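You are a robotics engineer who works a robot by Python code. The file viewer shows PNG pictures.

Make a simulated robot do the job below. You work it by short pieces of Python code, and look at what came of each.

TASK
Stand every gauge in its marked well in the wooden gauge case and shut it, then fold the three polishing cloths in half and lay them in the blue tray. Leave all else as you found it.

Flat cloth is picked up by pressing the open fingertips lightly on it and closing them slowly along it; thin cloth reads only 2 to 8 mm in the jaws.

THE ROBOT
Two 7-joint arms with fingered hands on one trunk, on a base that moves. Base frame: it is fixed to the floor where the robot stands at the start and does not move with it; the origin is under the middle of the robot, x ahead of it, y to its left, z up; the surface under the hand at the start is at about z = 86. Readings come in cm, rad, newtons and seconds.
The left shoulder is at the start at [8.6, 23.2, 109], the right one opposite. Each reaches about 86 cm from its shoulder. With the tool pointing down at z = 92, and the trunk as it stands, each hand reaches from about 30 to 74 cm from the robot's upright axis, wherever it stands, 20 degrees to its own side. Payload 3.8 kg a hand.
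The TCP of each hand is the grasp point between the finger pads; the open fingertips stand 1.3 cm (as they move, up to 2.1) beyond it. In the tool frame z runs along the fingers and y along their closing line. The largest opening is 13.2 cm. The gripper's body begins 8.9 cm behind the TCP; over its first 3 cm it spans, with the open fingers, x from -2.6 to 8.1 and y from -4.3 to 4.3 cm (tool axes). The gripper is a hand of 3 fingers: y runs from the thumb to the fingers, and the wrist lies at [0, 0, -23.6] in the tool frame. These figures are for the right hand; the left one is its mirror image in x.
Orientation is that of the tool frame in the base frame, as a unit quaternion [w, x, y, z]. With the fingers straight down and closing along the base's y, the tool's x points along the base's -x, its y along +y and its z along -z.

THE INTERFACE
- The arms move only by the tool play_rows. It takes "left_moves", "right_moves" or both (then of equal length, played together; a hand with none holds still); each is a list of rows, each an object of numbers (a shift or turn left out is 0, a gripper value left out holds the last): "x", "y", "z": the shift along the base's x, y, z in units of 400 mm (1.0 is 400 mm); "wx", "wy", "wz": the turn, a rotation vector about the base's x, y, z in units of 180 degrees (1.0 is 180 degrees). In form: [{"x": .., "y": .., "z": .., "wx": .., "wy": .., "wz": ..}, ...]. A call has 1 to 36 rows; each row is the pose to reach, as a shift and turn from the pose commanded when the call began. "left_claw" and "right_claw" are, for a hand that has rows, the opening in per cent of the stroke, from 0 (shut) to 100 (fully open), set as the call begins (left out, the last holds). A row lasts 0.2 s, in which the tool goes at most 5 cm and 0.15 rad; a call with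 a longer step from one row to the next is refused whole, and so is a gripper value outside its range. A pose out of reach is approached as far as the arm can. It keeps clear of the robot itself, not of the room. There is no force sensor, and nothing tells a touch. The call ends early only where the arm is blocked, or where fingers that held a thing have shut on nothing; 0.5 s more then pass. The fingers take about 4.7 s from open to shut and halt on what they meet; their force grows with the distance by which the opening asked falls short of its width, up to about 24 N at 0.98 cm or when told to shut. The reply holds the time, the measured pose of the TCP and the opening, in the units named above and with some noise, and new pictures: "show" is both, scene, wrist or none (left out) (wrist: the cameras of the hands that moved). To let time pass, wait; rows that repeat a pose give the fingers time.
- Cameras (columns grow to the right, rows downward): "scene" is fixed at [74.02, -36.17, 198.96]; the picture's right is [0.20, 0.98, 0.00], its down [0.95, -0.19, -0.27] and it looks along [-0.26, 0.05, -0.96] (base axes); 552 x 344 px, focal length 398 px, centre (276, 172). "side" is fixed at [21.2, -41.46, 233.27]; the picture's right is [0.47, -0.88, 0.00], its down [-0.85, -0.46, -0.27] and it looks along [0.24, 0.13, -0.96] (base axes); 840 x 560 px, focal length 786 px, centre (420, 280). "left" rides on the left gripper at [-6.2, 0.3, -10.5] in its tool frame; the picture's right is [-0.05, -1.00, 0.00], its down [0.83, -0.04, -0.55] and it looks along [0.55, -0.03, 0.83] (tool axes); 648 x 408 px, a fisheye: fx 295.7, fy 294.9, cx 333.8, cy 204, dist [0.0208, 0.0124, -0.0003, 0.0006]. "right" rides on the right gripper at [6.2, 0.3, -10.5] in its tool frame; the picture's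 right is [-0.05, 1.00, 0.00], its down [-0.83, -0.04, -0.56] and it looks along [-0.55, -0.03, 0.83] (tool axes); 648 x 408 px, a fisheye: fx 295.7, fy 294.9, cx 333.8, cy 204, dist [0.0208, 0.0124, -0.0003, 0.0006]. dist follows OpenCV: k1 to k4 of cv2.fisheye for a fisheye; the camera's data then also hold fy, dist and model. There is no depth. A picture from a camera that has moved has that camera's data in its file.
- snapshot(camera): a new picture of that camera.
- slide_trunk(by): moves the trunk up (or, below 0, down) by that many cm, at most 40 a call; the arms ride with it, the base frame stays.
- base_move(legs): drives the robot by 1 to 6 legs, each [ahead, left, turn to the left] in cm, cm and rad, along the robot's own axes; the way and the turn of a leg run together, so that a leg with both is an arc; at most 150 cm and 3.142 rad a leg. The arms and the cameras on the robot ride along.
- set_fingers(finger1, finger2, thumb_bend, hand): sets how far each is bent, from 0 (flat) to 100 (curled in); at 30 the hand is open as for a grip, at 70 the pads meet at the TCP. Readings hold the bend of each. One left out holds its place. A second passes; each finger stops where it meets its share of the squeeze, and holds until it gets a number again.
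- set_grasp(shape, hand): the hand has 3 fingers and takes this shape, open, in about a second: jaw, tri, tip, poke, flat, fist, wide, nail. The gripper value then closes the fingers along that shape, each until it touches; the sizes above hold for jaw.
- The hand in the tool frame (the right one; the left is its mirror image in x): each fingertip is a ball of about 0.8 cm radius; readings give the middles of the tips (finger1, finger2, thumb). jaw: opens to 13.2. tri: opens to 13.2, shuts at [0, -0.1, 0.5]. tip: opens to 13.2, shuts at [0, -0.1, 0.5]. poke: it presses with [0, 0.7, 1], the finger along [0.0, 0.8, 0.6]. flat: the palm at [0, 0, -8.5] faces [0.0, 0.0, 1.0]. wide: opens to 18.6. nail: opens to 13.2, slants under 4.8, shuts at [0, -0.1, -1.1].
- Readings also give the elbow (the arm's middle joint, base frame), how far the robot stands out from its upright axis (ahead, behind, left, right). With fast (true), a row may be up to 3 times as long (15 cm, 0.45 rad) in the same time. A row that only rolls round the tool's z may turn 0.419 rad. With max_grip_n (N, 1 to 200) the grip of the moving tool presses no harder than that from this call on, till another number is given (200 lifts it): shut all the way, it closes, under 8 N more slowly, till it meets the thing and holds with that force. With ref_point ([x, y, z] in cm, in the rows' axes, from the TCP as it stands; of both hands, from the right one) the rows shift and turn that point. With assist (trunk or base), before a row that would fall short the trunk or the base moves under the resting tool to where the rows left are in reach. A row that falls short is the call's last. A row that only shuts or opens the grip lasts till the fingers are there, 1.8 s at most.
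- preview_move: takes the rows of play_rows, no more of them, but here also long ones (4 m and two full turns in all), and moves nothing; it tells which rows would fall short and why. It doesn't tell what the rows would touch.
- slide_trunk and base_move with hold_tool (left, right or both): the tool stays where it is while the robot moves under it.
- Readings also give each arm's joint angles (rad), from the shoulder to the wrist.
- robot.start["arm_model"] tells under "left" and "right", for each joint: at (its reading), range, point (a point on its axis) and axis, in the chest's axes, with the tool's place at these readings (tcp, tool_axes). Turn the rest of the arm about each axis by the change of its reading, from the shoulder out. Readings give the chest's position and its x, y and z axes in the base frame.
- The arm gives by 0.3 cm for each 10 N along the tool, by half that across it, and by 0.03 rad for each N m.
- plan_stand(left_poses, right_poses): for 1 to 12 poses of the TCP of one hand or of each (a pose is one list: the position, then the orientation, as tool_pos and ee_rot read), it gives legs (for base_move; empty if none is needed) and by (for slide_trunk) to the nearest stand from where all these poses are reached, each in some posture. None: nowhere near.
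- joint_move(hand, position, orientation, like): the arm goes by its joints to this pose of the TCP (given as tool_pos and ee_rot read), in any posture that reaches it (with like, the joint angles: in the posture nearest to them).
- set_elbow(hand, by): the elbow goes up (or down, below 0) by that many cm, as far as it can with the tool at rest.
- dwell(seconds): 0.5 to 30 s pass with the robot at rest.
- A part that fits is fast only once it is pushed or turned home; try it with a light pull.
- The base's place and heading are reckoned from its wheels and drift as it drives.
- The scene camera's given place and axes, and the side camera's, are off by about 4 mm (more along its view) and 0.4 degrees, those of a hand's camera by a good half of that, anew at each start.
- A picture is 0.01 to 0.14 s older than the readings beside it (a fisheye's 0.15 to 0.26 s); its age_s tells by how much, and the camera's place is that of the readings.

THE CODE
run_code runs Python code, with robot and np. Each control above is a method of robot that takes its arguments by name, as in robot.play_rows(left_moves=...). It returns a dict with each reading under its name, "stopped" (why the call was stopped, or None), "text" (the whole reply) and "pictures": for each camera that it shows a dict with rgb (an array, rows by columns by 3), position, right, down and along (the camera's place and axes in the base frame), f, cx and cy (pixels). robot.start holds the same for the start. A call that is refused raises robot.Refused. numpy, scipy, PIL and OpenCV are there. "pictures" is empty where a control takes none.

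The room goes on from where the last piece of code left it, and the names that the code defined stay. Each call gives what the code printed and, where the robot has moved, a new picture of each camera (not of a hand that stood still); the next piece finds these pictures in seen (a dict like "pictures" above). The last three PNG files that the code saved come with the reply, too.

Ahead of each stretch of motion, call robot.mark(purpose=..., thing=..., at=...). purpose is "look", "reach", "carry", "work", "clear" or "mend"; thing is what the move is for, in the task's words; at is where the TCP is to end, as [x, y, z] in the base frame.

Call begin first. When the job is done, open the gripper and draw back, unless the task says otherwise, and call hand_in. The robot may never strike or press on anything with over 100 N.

Request:
begin()

```text
The code runs in /workdir/runs/start0.
time: 0.0
left_tool_pos: [43.68, 7.84, 108.14]
left_ee_rot: [0.0, -0.005, 1.0, 0.001]
left_grip_width: 13.18
left_shape: jaw
left_bend: [30.0, 30.0, 30.0]
left_fingertips: [[-1.14, 7.42, 0.5], [1.17, 7.36, 0.44], [0.03, -7.5, 0.45]]
left_joint angles: [2.552, 1.031, -1.435, 1.738, -0.991, 1.707, -0.271]
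left_elbow: [33.21, 35.2, 126.21]
right_tool_pos: [36.78, -29.4, 102.7]
right_ee_rot: [-0.003, -0.003, 1.0, -0.003]
right_grip_width: 13.18
right_shape: jaw
right_bend: [30.0, 30.0, 30.0]
right_fingertips: [[1.16, 7.39, 0.56], [-1.23, 7.48, 0.49], [-0.02, -7.53, 0.42]]
right_joint angles: [0.387, 2.241, 0.461, 2.073, 2.276, -1.525, -0.796]
right_elbow: [14.1, -48.69, 126.0]
trunk travel left (down, up): [-37.3, 10.9]
robot x, y, heading: [0.08, -0.08, -0.003]
stands out: [52.0, 28.0, 41.0, 57.0]
chest position: [4.17, -0.0, 107.2]
chest axes: [[0.8911, 0.0, -0.4538], [0.0, 1.0, 0.0], [0.4538, 0.0, 0.8911]]
at 0 s; pictures: scene, right, left, side
```

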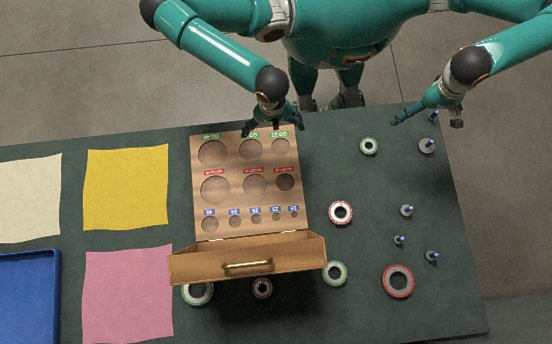

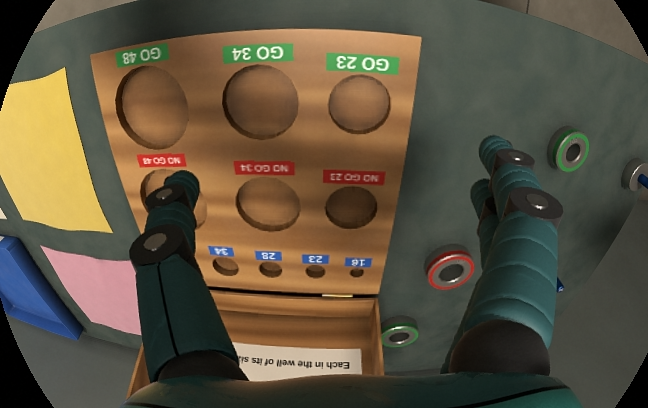

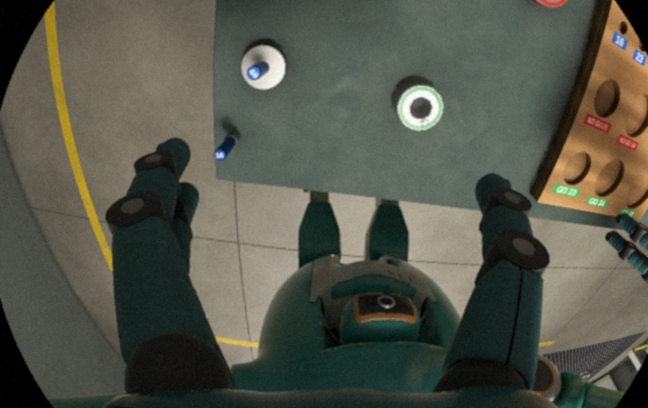

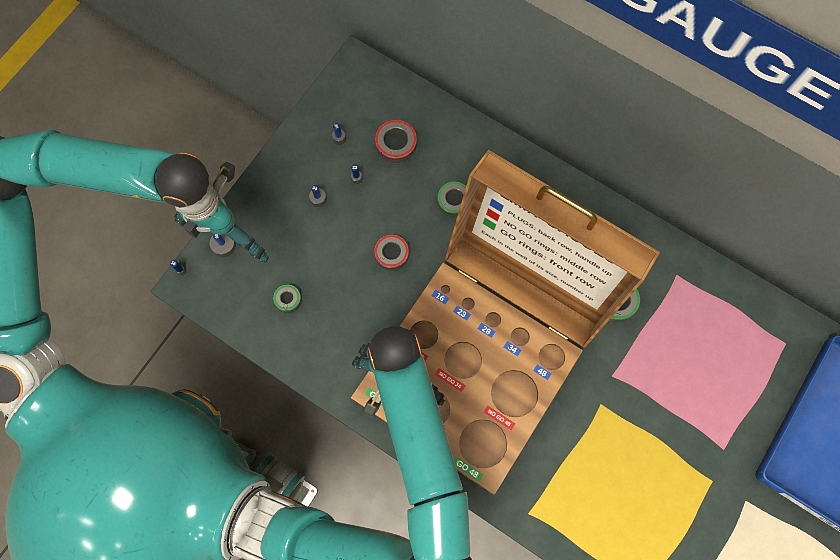

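```python
import numpy as np, cv2, json
from PIL import Image
print(robot.start.keys())
P=robot.start['pictures']
for k,v in P.items():
    print(k,{a:(b if a!='rgb' else b.shape) for a,b in v.items()})
print(robot.start['arm_model'])
def crop(pic,x0,y0,x1,y1,s,name):
    im=pic['rgb'] if isinstance(pic,dict) else pic
    c=cv2.resize(np.ascontiguousarray(im[y0:y1,x0:x1]),None,fx=s,fy=s,interpolation=cv2.INTER_CUBIC)
    Image.fromarray(c).save(name)
crop(P['side'],140,90,500,340,4,'a.png')
crop(P['side'],340,140,700,500,3,'b.png')
crop(P['scene'],150,90,500,344,4,'c.png')
```

```text
dict_keys(['stopped', 'text', 'time', 'left_tool_pos', 'left_ee_rot', 'left_grip_width', 'left_shape', 'left_bend', 'left_fingertips', 'left_joint angles', 'left_elbow', 'right_tool_pos', 'right_ee_rot', 'right_grip_width', 'right_shape', 'right_bend', 'right_fingertips', 'right_joint angles', 'right_elbow', 'trunk travel left (down, up)', 'robot x, y, heading', 'stands out', 'chest position', 'chest axes', 'pictures', 'arm_model'])
scene {'position': array([ 74.02, -36.17, 198.96]), 'right': array([0.1955, 0.9807, 0.    ]), 'down': array([ 0.9455, -0.1885, -0.2656]), 'along': array([-0.2604,  0.0519, -0.9641]), 'f': 397.5, 'cx': 276.0, 'cy': 172.0, 'age_s': 0.076, 'rgb': (344, 552, 3)}
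right {'position': array([ 30.64, -28.99, 113.24]), 'right': array([ 0.0464,  0.9989, -0.0052]), 'down': array([ 0.8339, -0.0358,  0.5509]), 'along': array([ 0.5501, -0.0299, -0.8346]), 'f': 295.7, 'cx': 333.8, 'cy': 204.0, 'fy': 294.9, 'dist': array([ 0.0208,  0.0124, -0.0003,  0.0006]), 'model': 'fisheye', 'age_s': 0.201, 'rgb': (408, 648, 3)}
left {'position': array([ 49.94,   8.23, 118.63]), 'right': array([ 0.0625, -0.9981, -0.0025]), 'down': array([-0.8301, -0.0533,  0.555 ]), 'along': array([-0.5541, -0.0326, -0.8318]), 'f': 295.7, 'cx': 333.8, 'cy': 204.0, 'fy': 294.9, 'dist': array([ 0.0208,  0.0124, -0.0003,  0.0006]), 'model': 'fisheye', 'age_s': 0.181, 'rgb': (408, 648, 3)}
side {'position': array([ 21.2 , -41.46, 233.27]), 'right': array([ 0.4744, -0.8803,  0.    ]), 'down': array([-0.8473, -0.4566, -0.2714]), 'along': array([ 0.2389,  0.1287, -0.9625]), 'f': 785.8, 'cx': 420.0, 'cy': 280.0, 'age_s': 0.12, 'rgb': (560, 840, 3)}
{'left': {'at': [2.55115, 1.03149, -1.43449, 1.73782, -0.991, 1.70711, -0.27018], 'range': [[-1.15192, 2.96706], [-0.40143, 2.56563], [-2.56563, 2.56563], [0.03491, 2.51327], [-2.86234, 2.86234], [-2.00713, 2.00713], [-3.00197, 3.00197]], 'point': [[2.0, 17.39, 0.0], [3.14, 23.19, 3.57], [7.14, 27.59, 11.19], [17.25, 35.24, 30.09], [20.33, 27.06, 34.9], [24.04, 7.79, 39.82], [26.53, 7.8, 34.92]], 'axis': [[0.0, -0.9553, -0.2955], [-0.8307, -0.1645, 0.5319], [-0.4143, -0.4555, -0.788], [0.8735, 0.0442, -0.4848], [-0.1832, 0.9525, -0.2433], [0.8559, 0.2763, 0.4372], [-0.4543, -0.0026, 0.8909]], 'slides': [False, False, False, False, False, False, False], 'tcp': [34.77, 7.85, 18.76], 'tool_axes': [[-0.8908, -0.0098, -0.4543], [-0.0098, 1.0, -0.0021], [0.4543, 0.0026, -0.8909]]}, 'right': {'at': [0.38676, 2.24153, 0.46024, 2.07345, 2.27661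, -1.52489, -0.79517], 'range': [[-1.15192, 2.96706], [-0.40143, 2.56563], [-2.56563, 2.56563], [0.03491, 2.51327], [-2.86234, 2.86234], [-2.00713, 2.00713], [-3.00197, 3.00197]], 'point': [[2.0, -17.39, 0.0], [2.77, -24.25, 0.14], [1.45, -31.9, 5.91], [0.36, -48.67, 21.26], [7.21, -43.51, 26.33], [20.49, -29.29, 31.9], [22.96, -29.31, 26.99]], 'axis': [[0.0, -0.9553, 0.2955], [-0.9261, -0.1115, -0.3604], [-0.1367, -0.7913, 0.596], [-0.7263, 0.4892, 0.4829], [0.6562, 0.7027, 0.275], [0.627, -0.7105, 0.3194], [0.4496, -0.0049, -0.8932]], 'slides': [False, False, False, False, False, False, False], 'tcp': [31.11, -29.4, 10.79], 'tool_axes': [[-0.8933, -0.0049, -0.4495], [-0.0022, 1.0, -0.0065], [0.4496, -0.0049, -0.8932]]}}
at 0 s; pictures: a.png, b.png, c.png
```

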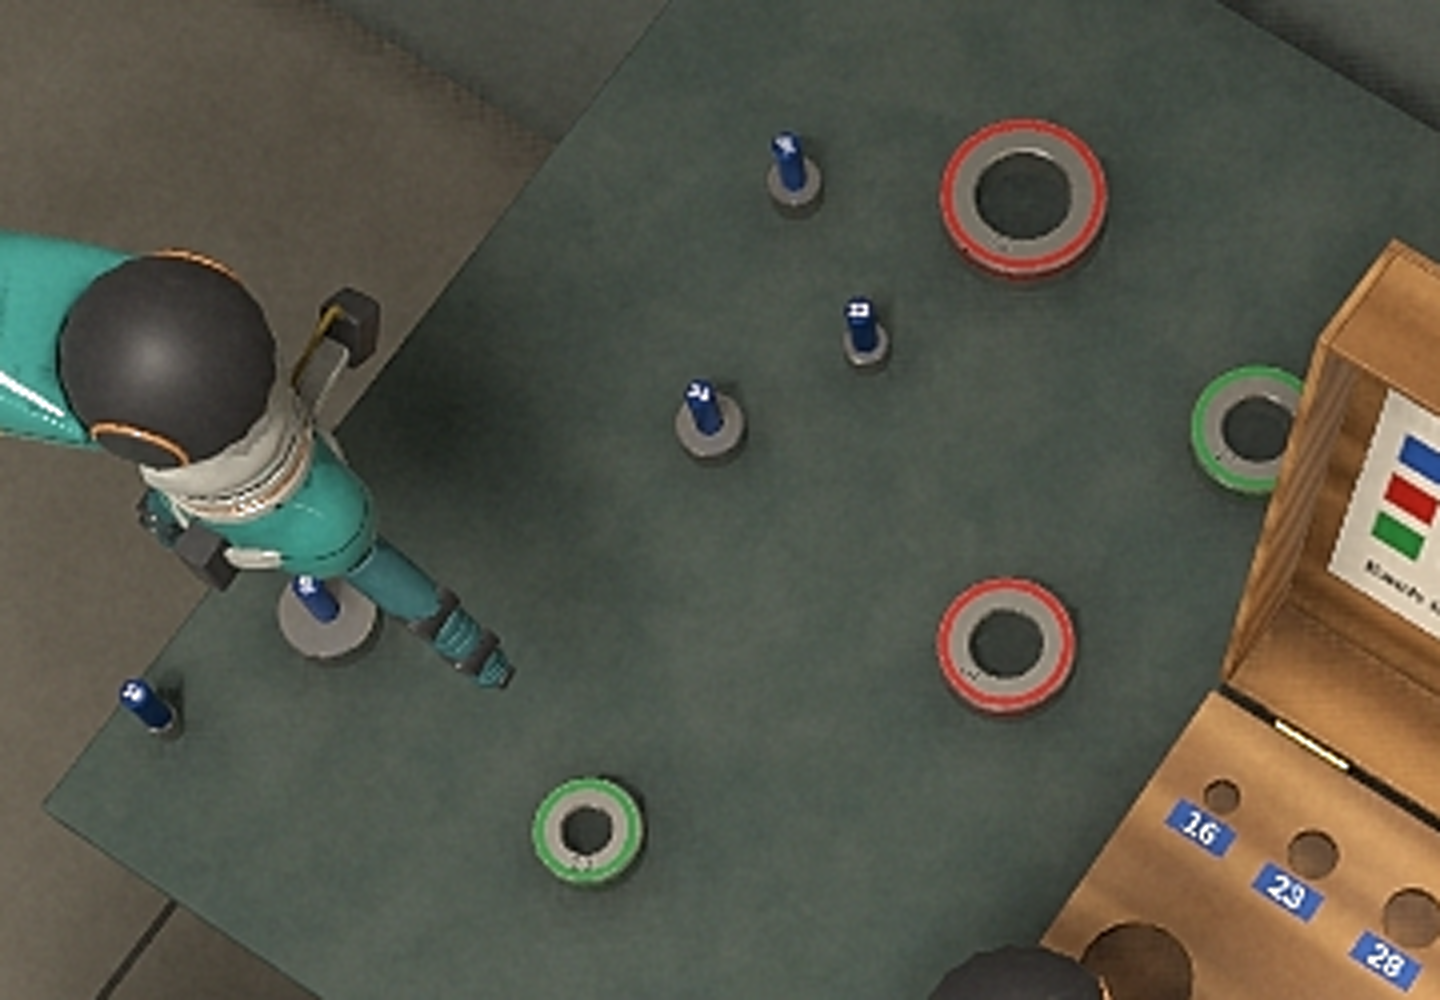

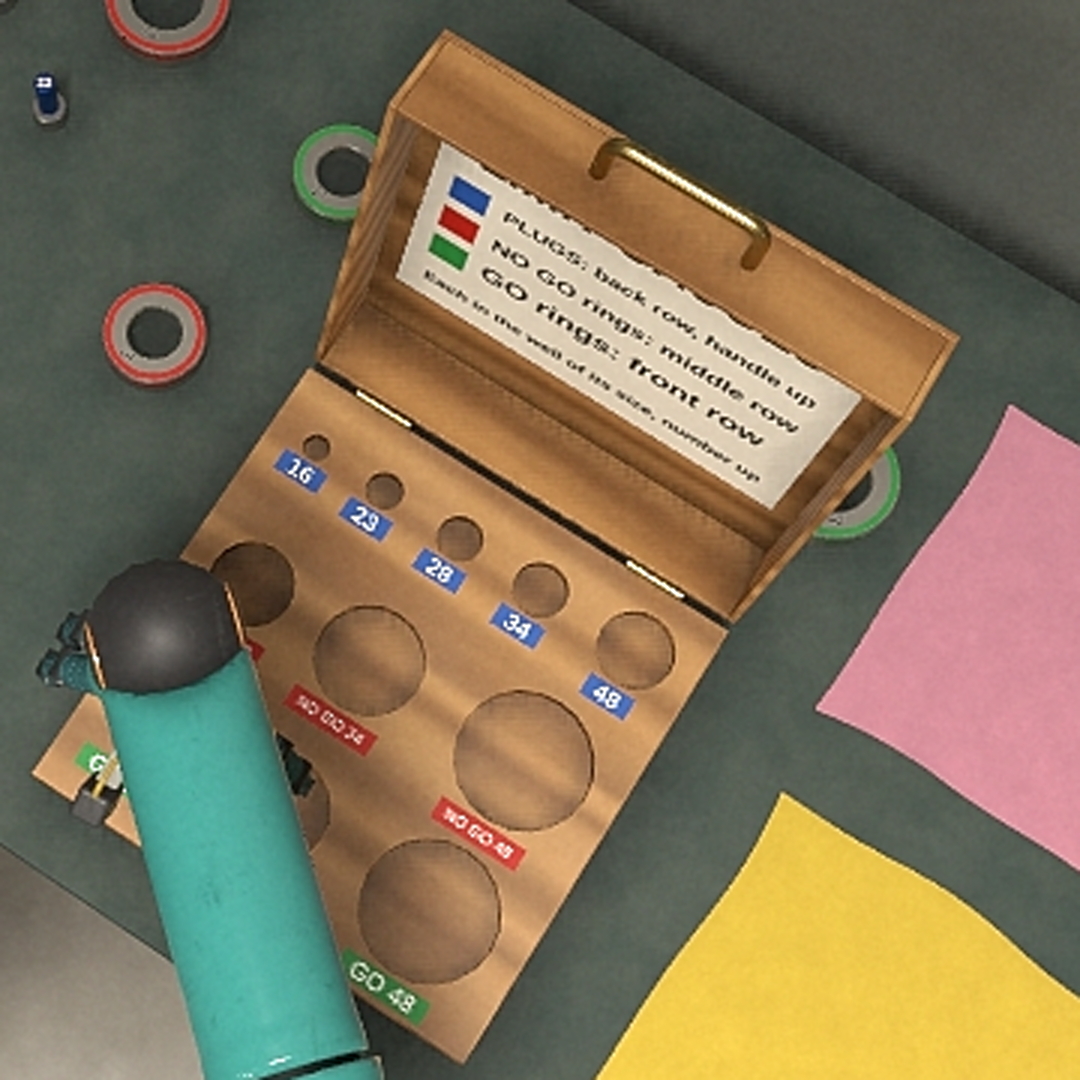

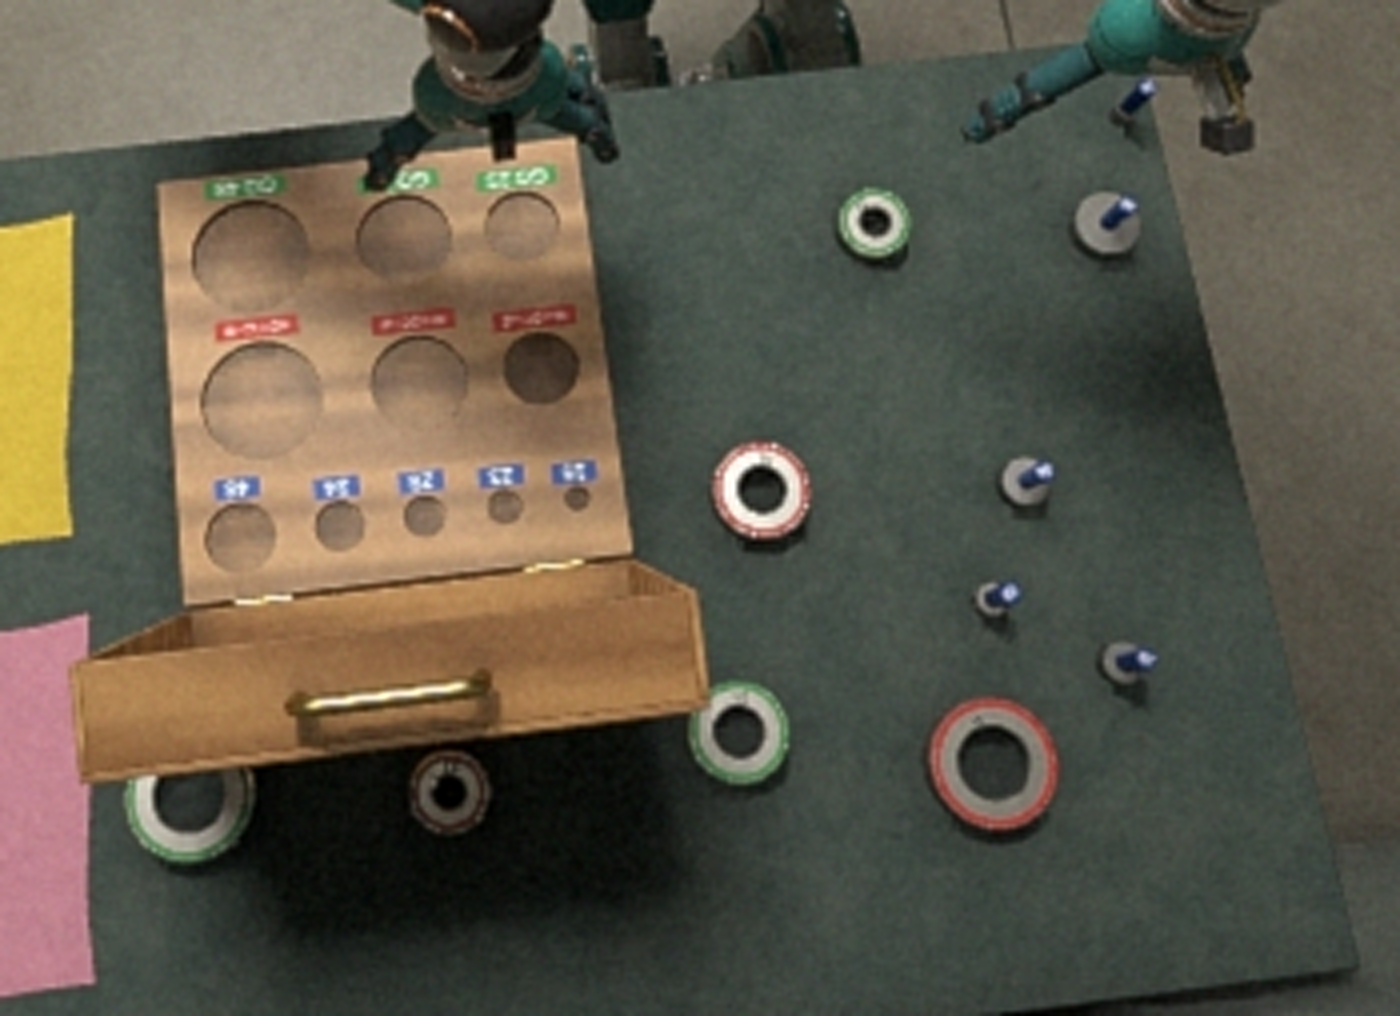

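```python
from scipy.spatial.transform import Rotation as Rot
from scipy.optimize import least_squares
np.set_printoptions(precision=2,suppress=True,linewidth=160)
def camR(c): return np.array([c['right'],c['down'],c['along']])
def proj(c,X):
    X=np.atleast_2d(np.asarray(X,float)); p=(X-c['position'])@camR(c).T
    if c.get('model')=='fisheye':
        r=np.hypot(p[:,0],p[:,1]); th=np.arctan2(r,p[:,2]); k=c['dist']
        td=th*(1+k[0]*th**2+k[1]*th**4+k[2]*th**6+k[3]*th**8)
        s=td/np.maximum(r,1e-9)
        return np.stack([c['cx']+c['f']*p[:,0]*s,c['cy']+c['fy']*p[:,1]*s],1)
    return np.stack([c['cx']+c['f']*p[:,0]/p[:,2],c['cy']+c['f']*p[:,1]/p[:,2]],1)
def ray(c,uv):
    u,v=uv
    if c.get('model')=='fisheye':
        a=(u-c['cx'])/c['f']; b=(v-c['cy'])/c['fy']; td=np.hypot(a,b); th=td; k=c['dist']
        for _ in range(20): th=td/(1+k[0]*th**2+k[1]*th**4+k[2]*th**6+k[3]*th**8)
        d=np.array([np.sin(th)*a/max(td,1e-9),np.sin(th)*b/max(td,1e-9),np.cos(th)])
    else:
        d=np.array([(u-c['cx'])/c['f'],(v-c['cy'])/c['f'],1]); d/=np.linalg.norm(d)
    d=d@camR(c)
    return d/np.linalg.norm(d)
def onz(c,uv,z):
    d=ray(c,uv); return c['position']+d*(z-c['position'][2])/d[2]
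def tri(*obs):
    A=np.zeros((3,3));b=np.zeros(3)
    for c,uv in obs:
        d=ray(c,uv);M=np.eye(3)-np.outer(d,d);A+=M;b+=M@c['position']
    X=np.linalg.solve(A,b)
    return X,[float(np.linalg.norm(np.cross(X-c['position'],ray(c,uv)))) for c,uv in obs]
def ortho(c,x0,x1,y0,y1,z,s,name=None,grid=5):
    # up = +x, left = +y
    xs=x1-(np.arange(int((x1-x0)*s))+.5)/s; ys=y1-(np.arange(int((y1-y0)*s))+.5)/s
    XX,YY=np.meshgrid(xs,ys,indexing='ij')
    uv=proj(c,np.stack([XX.ravel(),YY.ravel(),np.full(XX.size,z)],1)).astype(np.float32)
    im=cv2.remap(c['rgb'],uv[:,0].reshape(XX.shape),uv[:,1].reshape(XX.shape),cv2.INTER_CUBIC)
    if grid:
        for x in np.arange(np.ceil(x0/grid)*grid,x1,grid):
            r=int((x1-x)*s); cv2.line(im,(0,r),(12,r),(255,255,0),1); cv2.putText(im,'%g'%x,(14,r+4),0,.4,(255,255,0),1)
            for y in np.arange(np.ceil(y0/grid)*grid,y1,grid):
                q=int((y1-y)*s); cv2.drawMarker(im,(q,r),(0,255,255),cv2.MARKER_CROSS,5,1)
        for y in np.arange(np.ceil(y0/grid)*grid,y1,grid):
            q=int((y1-y)*s); cv2.putText(im,'%g'%y,(q-10,12),0,.4,(255,255,0),1)
    if name: Image.fromarray(im).save(name)
    return im
S0,C0,L0,R0=P['side'],P['scene'],P['left'],P['right']
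sa=lambda u,v:(140+(u+.5)/4-.5,90+(v+.5)/4-.5)
sb=lambda u,v:(340+(u+.5)/3-.5,140+(v+.5)/3-.5)
sc=lambda u,v:(150+(u+.5)/4-.5,90+(v+.5)/4-.5)
pts={'case FL':[(S0,sb(33,772)),(C0,sc(577,138)),(R0,(421,37))],
'case FR':[(S0,sb(463,1063)),(C0,sc(158,184)),(R0,(91,54))],
'case BL':[(S0,sb(313,369)),(C0,sc(632,553)),(R0,(379,293))],
'case BR':[(S0,sb(727,630)),(C0,sc(186,605))],
'lid rim L':[(S0,sb(389,104)),(C0,sc(695,588))],
'lid rim R':[(S0,sb(910,421)),(C0,sc(73,664))],
'lid top L':[(S0,sb(446,31)),(C0,sc(709,708))],
'lid top R':[(S0,sb(960,338)),(C0,sc(82,782))],
'handle L':[(S0,sb(615,144)),(C0,sc(485,686))],
'handle R':[(S0,sb(765,234)),(C0,sc(297,706))],
'G23':[(S0,sa(587,830)),(C0,sc(874,222)),(L0,(420,108)),(R0,(571,150))],
'R34':[(S0,sa(1006,643)),(C0,sc(762,490)),(R0,(450,270))],
'R48':[(S0,sa(1023,195)),(C0,sc(993,763))],
'G34':[(S0,sa(1256,428)),(C0,sc(739,733)),(R0,(400,335))],
'p16top':[(S0,sa(133,691)),(C0,sc(1146,89)),(L0,(220,155))],
'p48top':[(S0,sa(306,584)),(C0,sc(1127,207)),(L0,(253,73))],
'p34top':[(S0,sa(700,391)),(C0,sc(1044,471))],
'p23top':[(S0,sa(859,309)),(C0,sc(1010,593))],
'p28top':[(S0,sa(786,145)),(C0,sc(1146,658))],
'table FL':[(S0,sa(43,806)),(L0,(214,179))],
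'table BL':[(S0,(352,37)),(C0,sc(1358,966))],
'yel':[(S0,sb(783,793)),(C0,sc(72,536)),(R0,(113,232))],
}
for k,o in pts.items():
    X,e=tri(*o); print(k,X,np.round(e,2))
ortho(S0,25,100,-120,25,86,9,'a.png');ortho(C0,25,100,-120,25,86,9,'b.png')
```

```text
case FL [ 31.2  -22.09  89.54] [0.48 0.17 0.32]
case FR [ 28.46 -52.76  88.51] [0.35 0.51 0.19]
case BL [ 61.97 -24.58  88.15] [0.5  0.36 0.23]
case BR [ 59.3  -55.21  89.75] [0.19 0.19]
lid rim L [ 67.56 -25.3  121.04] [0.18 0.18]
lid rim R [ 65.14 -55.77 120.11] [0.07 0.07]
lid top L [ 73.22 -25.8  119.69] [0.14 0.14]
lid top R [ 70.68 -56.3  119.24] [0.04 0.04]
handle L [ 70.24 -36.4  122.96] [0. 0.]
handle R [ 69.42 -45.1  123.04] [0.04 0.04]
G23 [41.83 -1.57 87.14] [0.73 0.77 0.53 0.44]
R34 [ 59.44 -14.52  87.2 ] [0.71 0.47 0.38]
R48 [80.04 -4.41 90.47] [0.23 0.23]
G34 [ 75.31 -19.9   87.02] [0.59 0.44 0.22]
p16top [37.04 19.31 92.09] [0.58 0.75 0.46]
p48top [45.49 15.01 92.62] [0.36 0.63 0.46]
p34top [62.34  3.22 93.92] [0.32 0.32]
p23top [69.69 -1.25 93.73] [0.27 0.27]
p28top [75.47  6.15 93.89] [0.24 0.24]
table FL [30.99 23.25 85.71] [0.07 0.07]
table BL [97.02 15.63 88.46] [0.05 0.05]
yel [ 52.51 -63.09  85.64] [0.28 0.33 0.12]
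at 0 s; pictures: a.png, b.png
```

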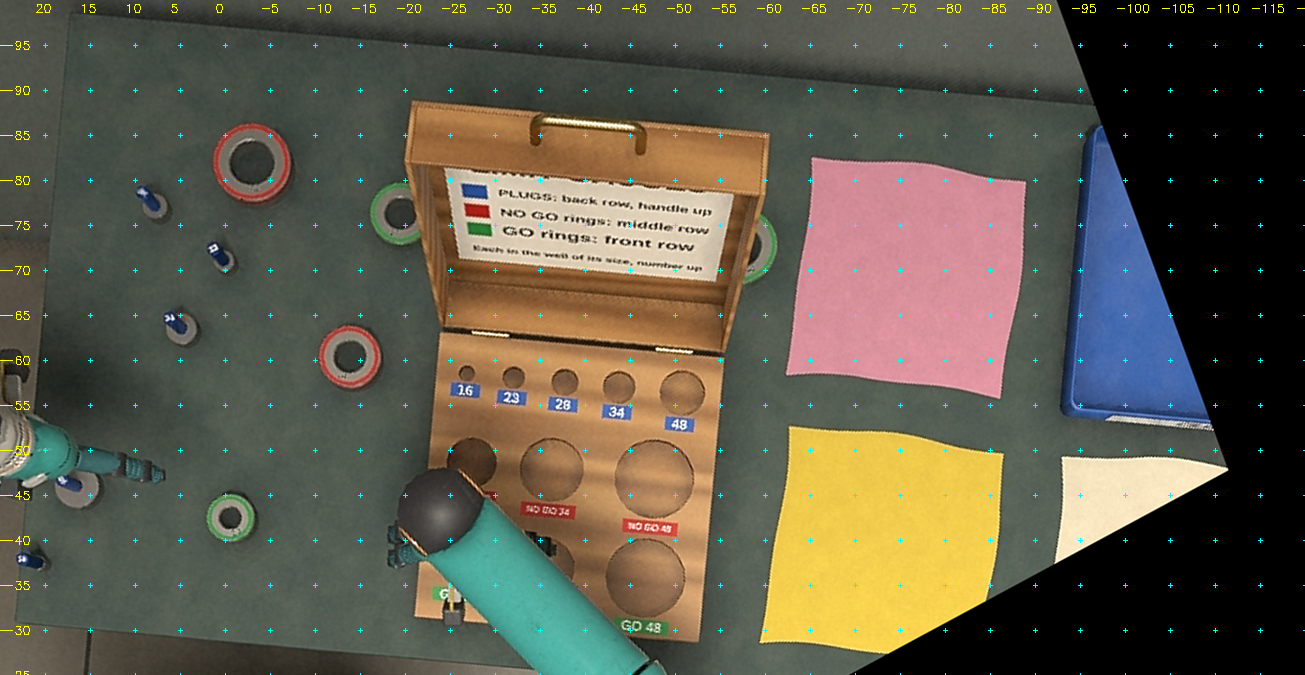

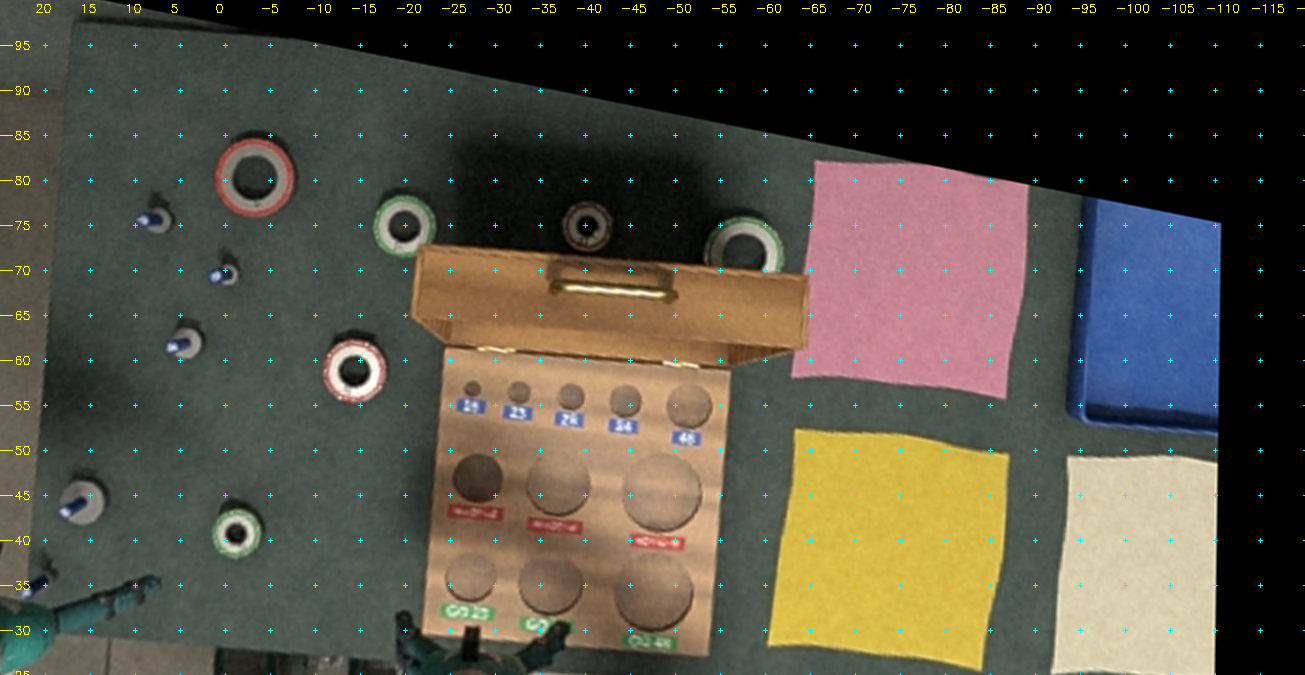

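```python
import time
def snap(cam,n=4):
    ims=[];c=None
    for i in range(n):
        r=robot.snapshot(camera=cam); c=dict(r['pictures'][cam]); ims.append(c['rgb'].astype(np.float32))
    c['rgb']=np.clip(np.mean(ims,0)+.5,0,255).astype(np.uint8); c['r']={k:v for k,v in r.items() if k not in('pictures','text')}
    return c
t=time.time()
S0=snap('side',4);C0=snap('scene',8);R0=snap('right',6);L0=snap('left',6)
print(time.time()-t)
print(R0['position'],R0['r'].keys())
crop(R0,80,20,480,380,3.5,'a.png')
crop(L0,180,0,648,408,3,'b.png')
crop(S0,130,130,530,460,3.5,'c.png')
print(proj(S0,L0['position']),proj(S0,R0['position']),proj(C0,L0['position']),proj(C0,R0['position']))
```

```text
9.760953187942505
[ 30.64 -28.99 113.24] dict_keys(['stopped', 'taken'])
[[228.59 178.75]] [[377.22 404.29]] [[455.46 126.71]] [[269.93  89.38]]
at 0 s; pictures: a.png, b.png, c.png
```

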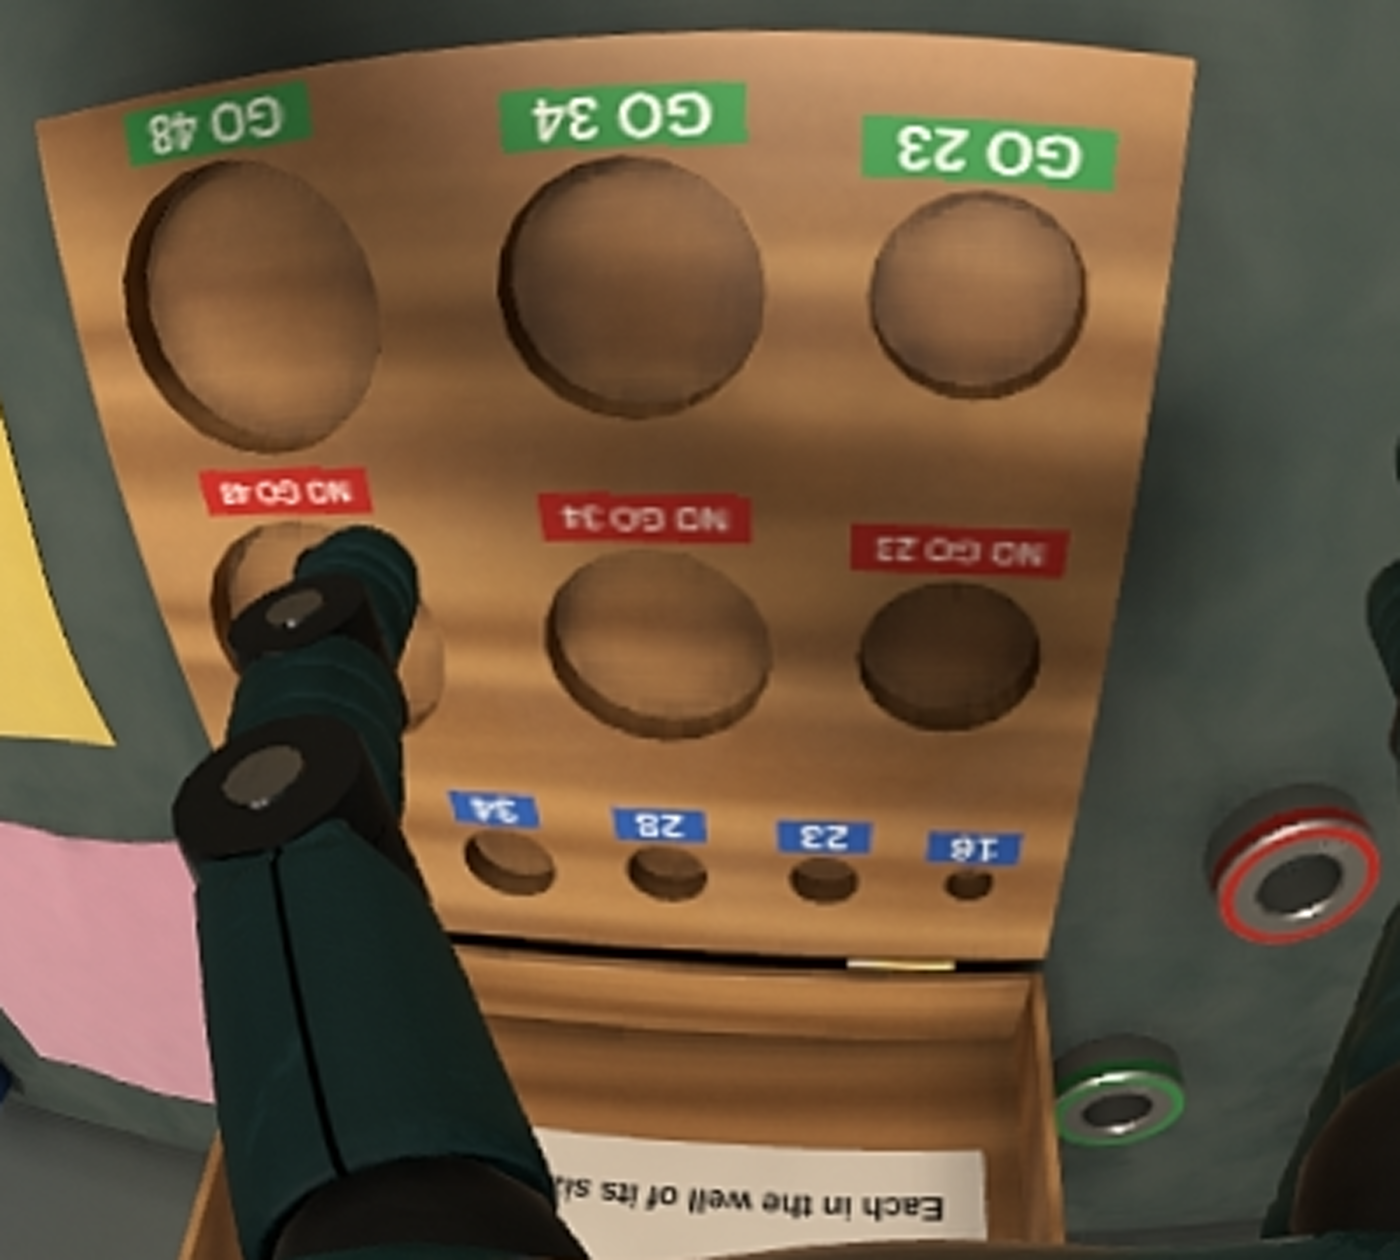

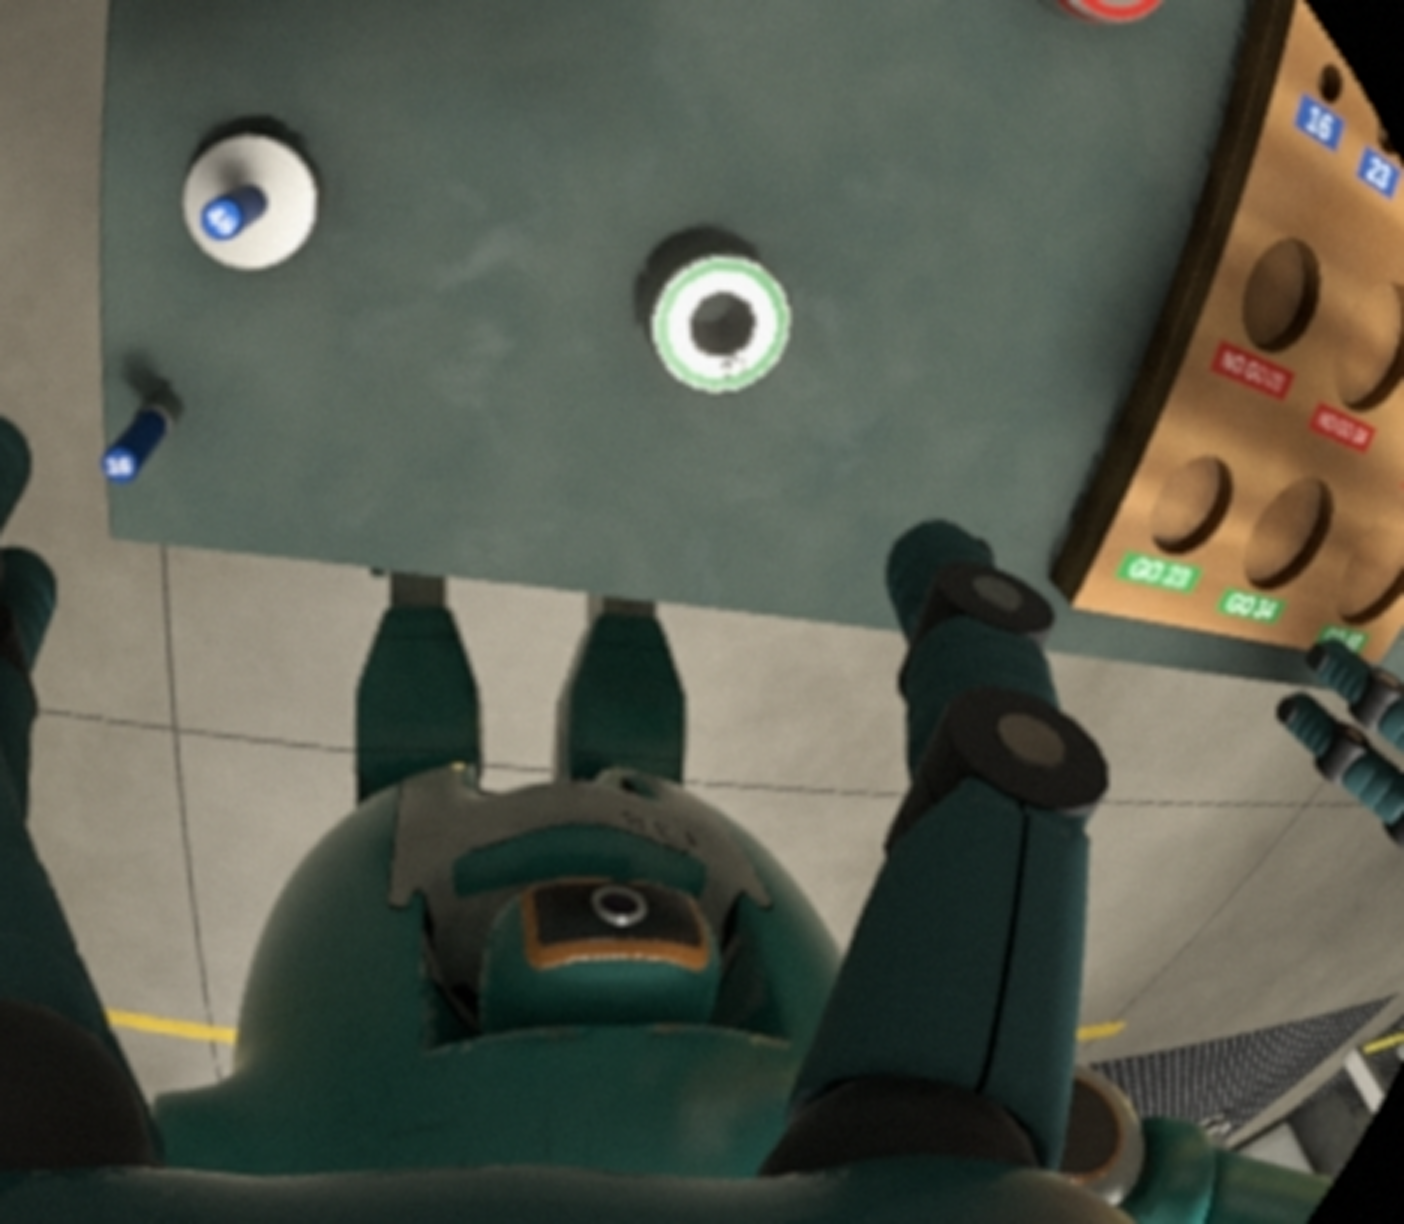

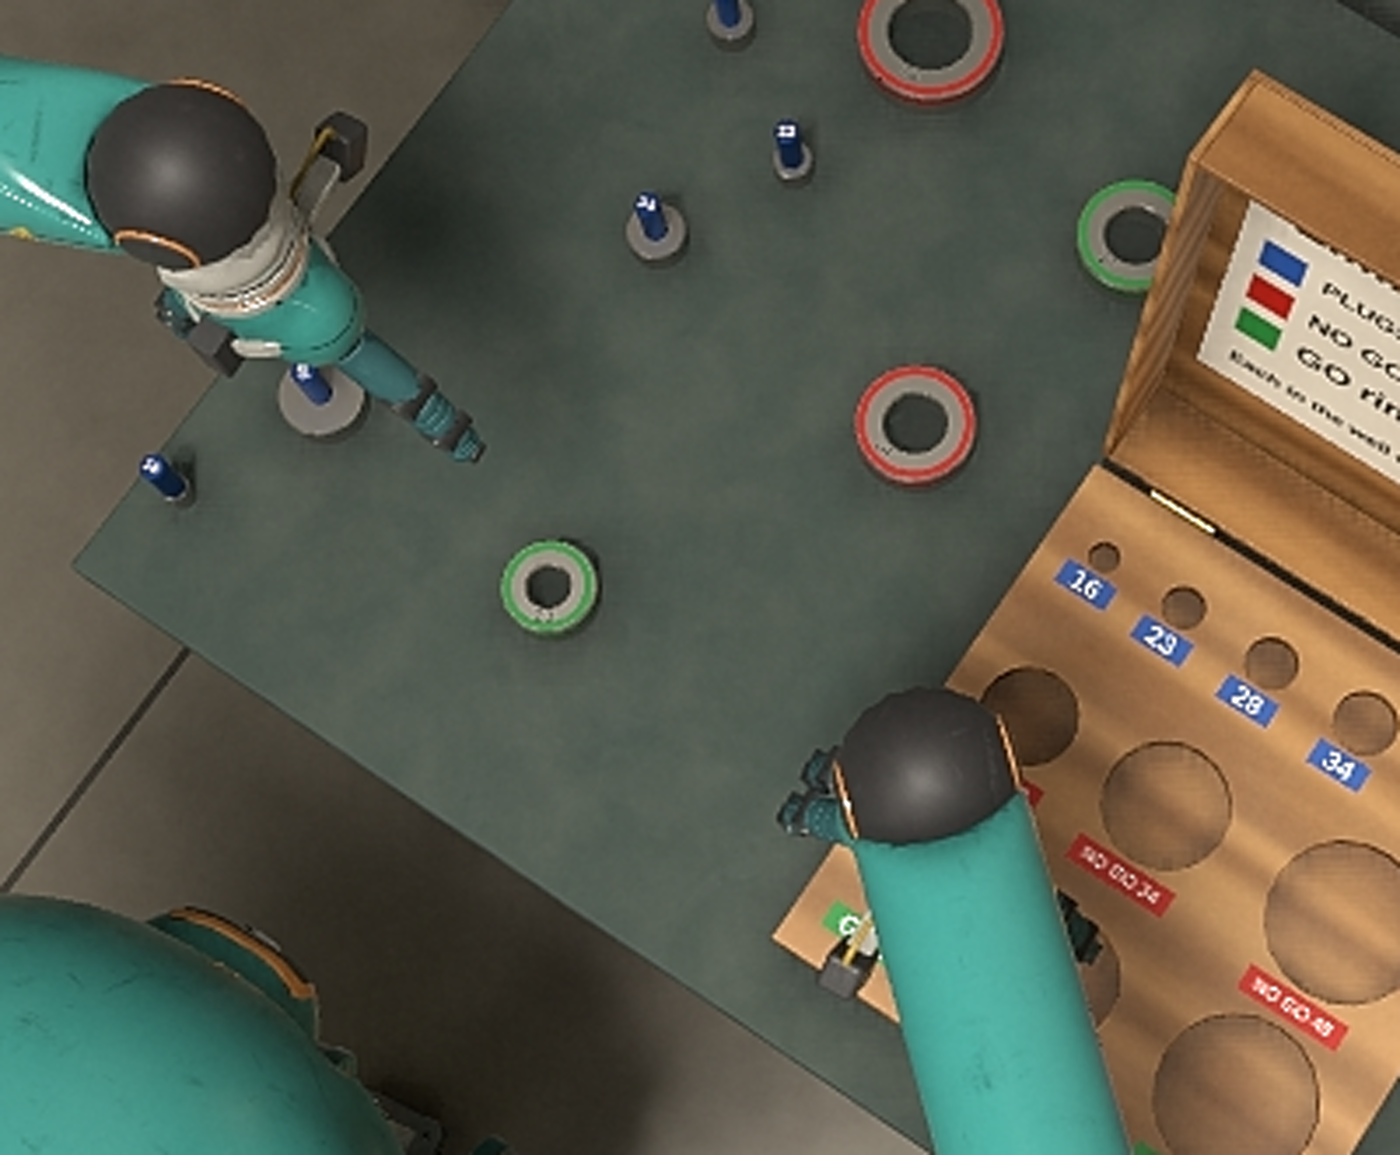

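```python
from scipy.ndimage import map_coordinates, gaussian_filter, gaussian_filter1d
def circ(c3,r,n=72,a0=0,a1=360):
    a=np.radians(np.linspace(a0,a1,n,endpoint=(a1-a0)<360))
    return np.stack([c3[0]+r*np.cos(a),c3[1]+r*np.sin(a),np.full(n,c3[2])],1)
def samp(img,uv):
    return np.stack([map_coordinates(img[...,k],[uv[...,1],uv[...,0]],order=3,mode='nearest',prefilter=True) for k in range(3)],-1)
def edges(c,c3,r,w=3,n=72,a0=0,a1=360,mode='any',thr=3):
    img=c['rgb'].astype(np.float32)
    p=proj(c,circ(c3,r,n,a0,a1)); q=proj(c,circ(c3,r,n,a0+.01,a1+.01)); t=q-p; nn=np.stack([t[:,1],-t[:,0]],1); nn/=np.linalg.norm(nn,axis=1)[:,None]
    o=proj(c,circ(c3,r*1.01,n,a0,a1))-p; nn*=np.sign((o*nn).sum(1))[:,None]
    s=np.arange(-w-1,w+1.01,.2); uv=p[:,None]+nn[:,None]*s[None,:,None]
    V=np.stack([cv2.remap(img[...,k],uv[...,0].astype(np.float32),uv[...,1].astype(np.float32),cv2.INTER_CUBIC) for k in range(3)],-1)
    G=gaussian_filter1d(V,2.5,axis=1,order=1)*5
    if mode=='any': g=np.linalg.norm(G,axis=2)/1.73
    elif mode=='up': g=G.mean(2)
    elif mode=='down': g=-G.mean(2)
    else: g=G@np.array(mode,float)
    out=[]
    for i in range(n):
        j=5+np.argmax(g[i,5:-5])
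        if g[i,j]<thr or j==5 or j==len(s)-6: continue
        d=(g[i,j-1]-g[i,j+1])/(2*(g[i,j-1]-2*g[i,j]+g[i,j+1])-1e-9)
        u=p[i]+nn[i]*(s[j]+.2*d)
        if 1<u[0]<img.shape[1]-2 and 1<u[1]<img.shape[0]-2: out.append(u)
    return np.array(out).reshape(-1,2)
def rays(c,uv):
    uv=np.atleast_2d(uv)
    if c.get('model')=='fisheye':
        a=(uv[:,0]-c['cx'])/c['f']; b=(uv[:,1]-c['cy'])/c['fy']; td=np.maximum(np.hypot(a,b),1e-9); th=td.copy(); k=c['dist']
        for _ in range(12): th=td/(1+k[0]*th**2+k[1]*th**4+k[2]*th**6+k[3]*th**8)
        d=np.stack([np.sin(th)*a/td,np.sin(th)*b/td,np.cos(th)],1)
    else:
        d=np.stack([(uv[:,0]-c['cx'])/c['f'],(uv[:,1]-c['cy'])/c['f'],np.ones(len(uv))],1)
    d=d@camR(c); return d/np.linalg.norm(d,axis=1)[:,None]
def onzs(c,uv,z):
    d=rays(c,uv); return c['position']+d*((z-c['position'][2])/d[:,2])[:,None]
def cres(c,uv,c3,r):
    X=onzs(c,uv,c3[2]); v=X[:,:2]-c3[:2]; v/=np.linalg.norm(v,axis=1)[:,None]
    Q=np.c_[c3[:2]+v*r,X[:,2]]; T=Q+np.c_[-v[:,1],v[:,0],0*v[:,0]]*.01
    p=proj(c,Q); t=proj(c,T)-p; t/=np.linalg.norm(t,axis=1)[:,None]
    e=uv-p; return e[:,0]*t[:,1]-e[:,1]*t[:,0]
def fitc(c,c3,r,w=3,fix='z',it=3,**kw):
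    c3=np.array(c3,float)
    for i in range(it):
        uv=edges(c,c3,r,w if i==0 else max(1.5,w/2),**kw)
        if len(uv)<8: return None
        if fix=='z':
            s=least_squares(lambda p:cres(c,uv,np.array([p[0],p[1],c3[2]]),p[2]),[c3[0],c3[1],r],loss='cauchy',f_scale=.4); c3[:2]=s.x[:2]; r=s.x[2]
        elif fix=='r':
            s=least_squares(lambda p:cres(c,uv,p,r),c3,loss='cauchy',f_scale=.4); c3=s.x
        else:
            s=least_squares(lambda p:cres(c,uv,np.array([p[0],p[1],c3[2]]),r),c3[:2],loss='cauchy',f_scale=.4); c3[:2]=s.x
    e=cres(c,uv,c3,r); ok=abs(e)<.8
    return dict(c=c3,r=r,uv=uv[ok],rms=float(np.sqrt(np.mean(e[ok]**2))),n=int(ok.sum()))
def show(c,box,s,name,circles=(),points=()):
    x0,y0,x1,y1=box
    im=cv2.resize(np.ascontiguousarray(c['rgb'][y0:y1,x0:x1]),None,fx=s,fy=s,interpolation=cv2.INTER_CUBIC)
    f=lambda uv:((np.atleast_2d(uv)-[x0,y0]+.5)*s-.5)
    for cc in circles:
        for p in f(proj(c,circ(cc[0],cc[1],48))): cv2.circle(im,(int(round(p[0])),int(round(p[1]))),1,cc[2] if len(cc)>2 else (0,255,255),-1)
    for uv in points:
        for p in f(uv): cv2.circle(im,(int(round(p[0])),int(round(p[1]))),1,(255,0,255),-1)
    if name: Image.fromarray(im).save(name)
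    return im
ZT=89.0
Wpx={ # scene px (c.png), side px (b.png), right px
'G23':((522,227),None,(359.5,104),2.8),'G34':((404,238),None,(260.5,102),3.5),'G48':((251,255),(429,911),(152,107),4.35),
'R23':((541,368),(250,584),(351.5,207),2.8),'R34':((419,383),(369,660),(268,204),3.5),'R48':((261,400),(524,759),None,4.35),
'p16':((576,498),(316,447),(356.5,272.5),.95),'p23':((505,507),(384,491),(315,271),1.3),'p28':((424,516),(460,539),(270.5,269),1.55),'p34':((339,526),(540,589),(225.5,266),1.85),'p48':((240,537),(636,650),None,2.55)}
obs={}
for k,(a,b,d,r) in Wpx.items():
    for nm,c,uv in(('C',C0,sc(*a)),('S',S0,sb(*b) if b else None),('R',R0,d)):
        if uv is None: continue
        f=fitc(c,onz(c,uv,ZT),r,w=2 if nm!='R' else 3,mode='up',thr=2)
        if f: obs[(k,nm)]=f; print(k,nm,f['c'],round(f['r'],3),f['n'],round(f['rms'],2))
for k,uv,r in(('G23',(1192,504),2.8),('G34',(1290,533),3.5),('R23',(1281,295),2.8),('p16',(1330,83),.95)):
    f=fitc(L0,onz(L0,(180+uv[0]/3-.33,uv[1]/3-.33),ZT),r,w=2,mode='up',thr=2); obs[(k,'L')]=f; print(k,'L',f['c'],f['r'],f['n'])
show(R0,(80,20,480,320),3.5,'a.png',points=[f['uv'] for (k,n),f in obs.items() if n=='R'])
show(S0,(380,260,600,480),5,'b.png',points=[f['uv'] for (k,n),f in obs.items() if n=='S']);
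```

```text
G23 C [ 36.81 -27.53  89.  ] 2.77 70 0.25
G23 R [ 36.84 -27.29  89.  ] 2.611 72 0.18
G34 C [ 36.09 -36.19  89.  ] 3.495 58 0.18
G34 R [ 36.15 -35.67  89.  ] 3.336 72 0.24
G48 C [ 35.2  -47.32  89.  ] 4.334 72 0.15
G48 S [ 35.49 -46.61  89.  ] 4.327 72 0.17
G48 R [ 35.26 -46.53  89.  ] 4.174 72 0.22
R23 C [ 47.55 -28.35  89.  ] 2.695 72 0.14
R23 S [ 48.04 -27.71  89.  ] 2.709 58 0.17
R23 R [ 47.19 -28.19  89.  ] 2.588 71 0.18
R34 C [ 46.93 -37.02  89.  ] 3.539 66 0.25
R34 S [ 47.27 -36.42  89.  ] 3.491 72 0.16
R34 R [ 46.51 -36.55  89.  ] 3.325 71 0.23
R48 C [ 45.99 -48.22  89.  ] 4.349 72 0.2
R48 S [ 46.25 -47.57  89.  ] 4.324 72 0.16
p16 C [ 57.21 -27.74  89.  ] 0.892 63 0.12
p16 S [ 57.74 -27.18  89.  ] 0.882 72 0.13
p16 R [ 56.47 -27.64  89.  ] 0.791 66 0.19
p23 C [ 56.8  -32.79  89.  ] 1.262 65 0.18
p23 S [ 57.27 -32.27  89.  ] 1.22 72 0.13
p23 R [ 56.05 -32.53  89.  ] 1.157 72 0.14
p28 C [ 56.34 -38.39  89.  ] 1.487 70 0.15
p28 S [ 56.78 -37.85  89.  ] 1.476 72 0.15
p28 R [ 55.66 -37.89  89.  ] 1.388 72 0.17
p34 C [ 55.89 -44.3   89.  ] 1.787 70 0.15
p34 S [ 56.23 -43.75  89.  ] 1.781 69 0.15
p34 R [ 55.2  -43.59  89.  ] 1.684 70 0.19
p48 C [ 55.32 -51.19  89.  ] 2.478 70 0.16
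p48 S [ 55.61 -50.62  89.  ] 2.477 71 0.15
G23 L [ 38.34 -26.32  89.  ] 2.608666505458511 70
G34 L [ 37.7  -34.81  89.  ] 3.31611146254228 72
R23 L [ 48.88 -27.13  89.  ] 2.607501488316481 72
p16 L [ 58.36 -26.5   89.  ] 0.7788794698102003 70
at 0 s; pictures: a.png, b.png
```

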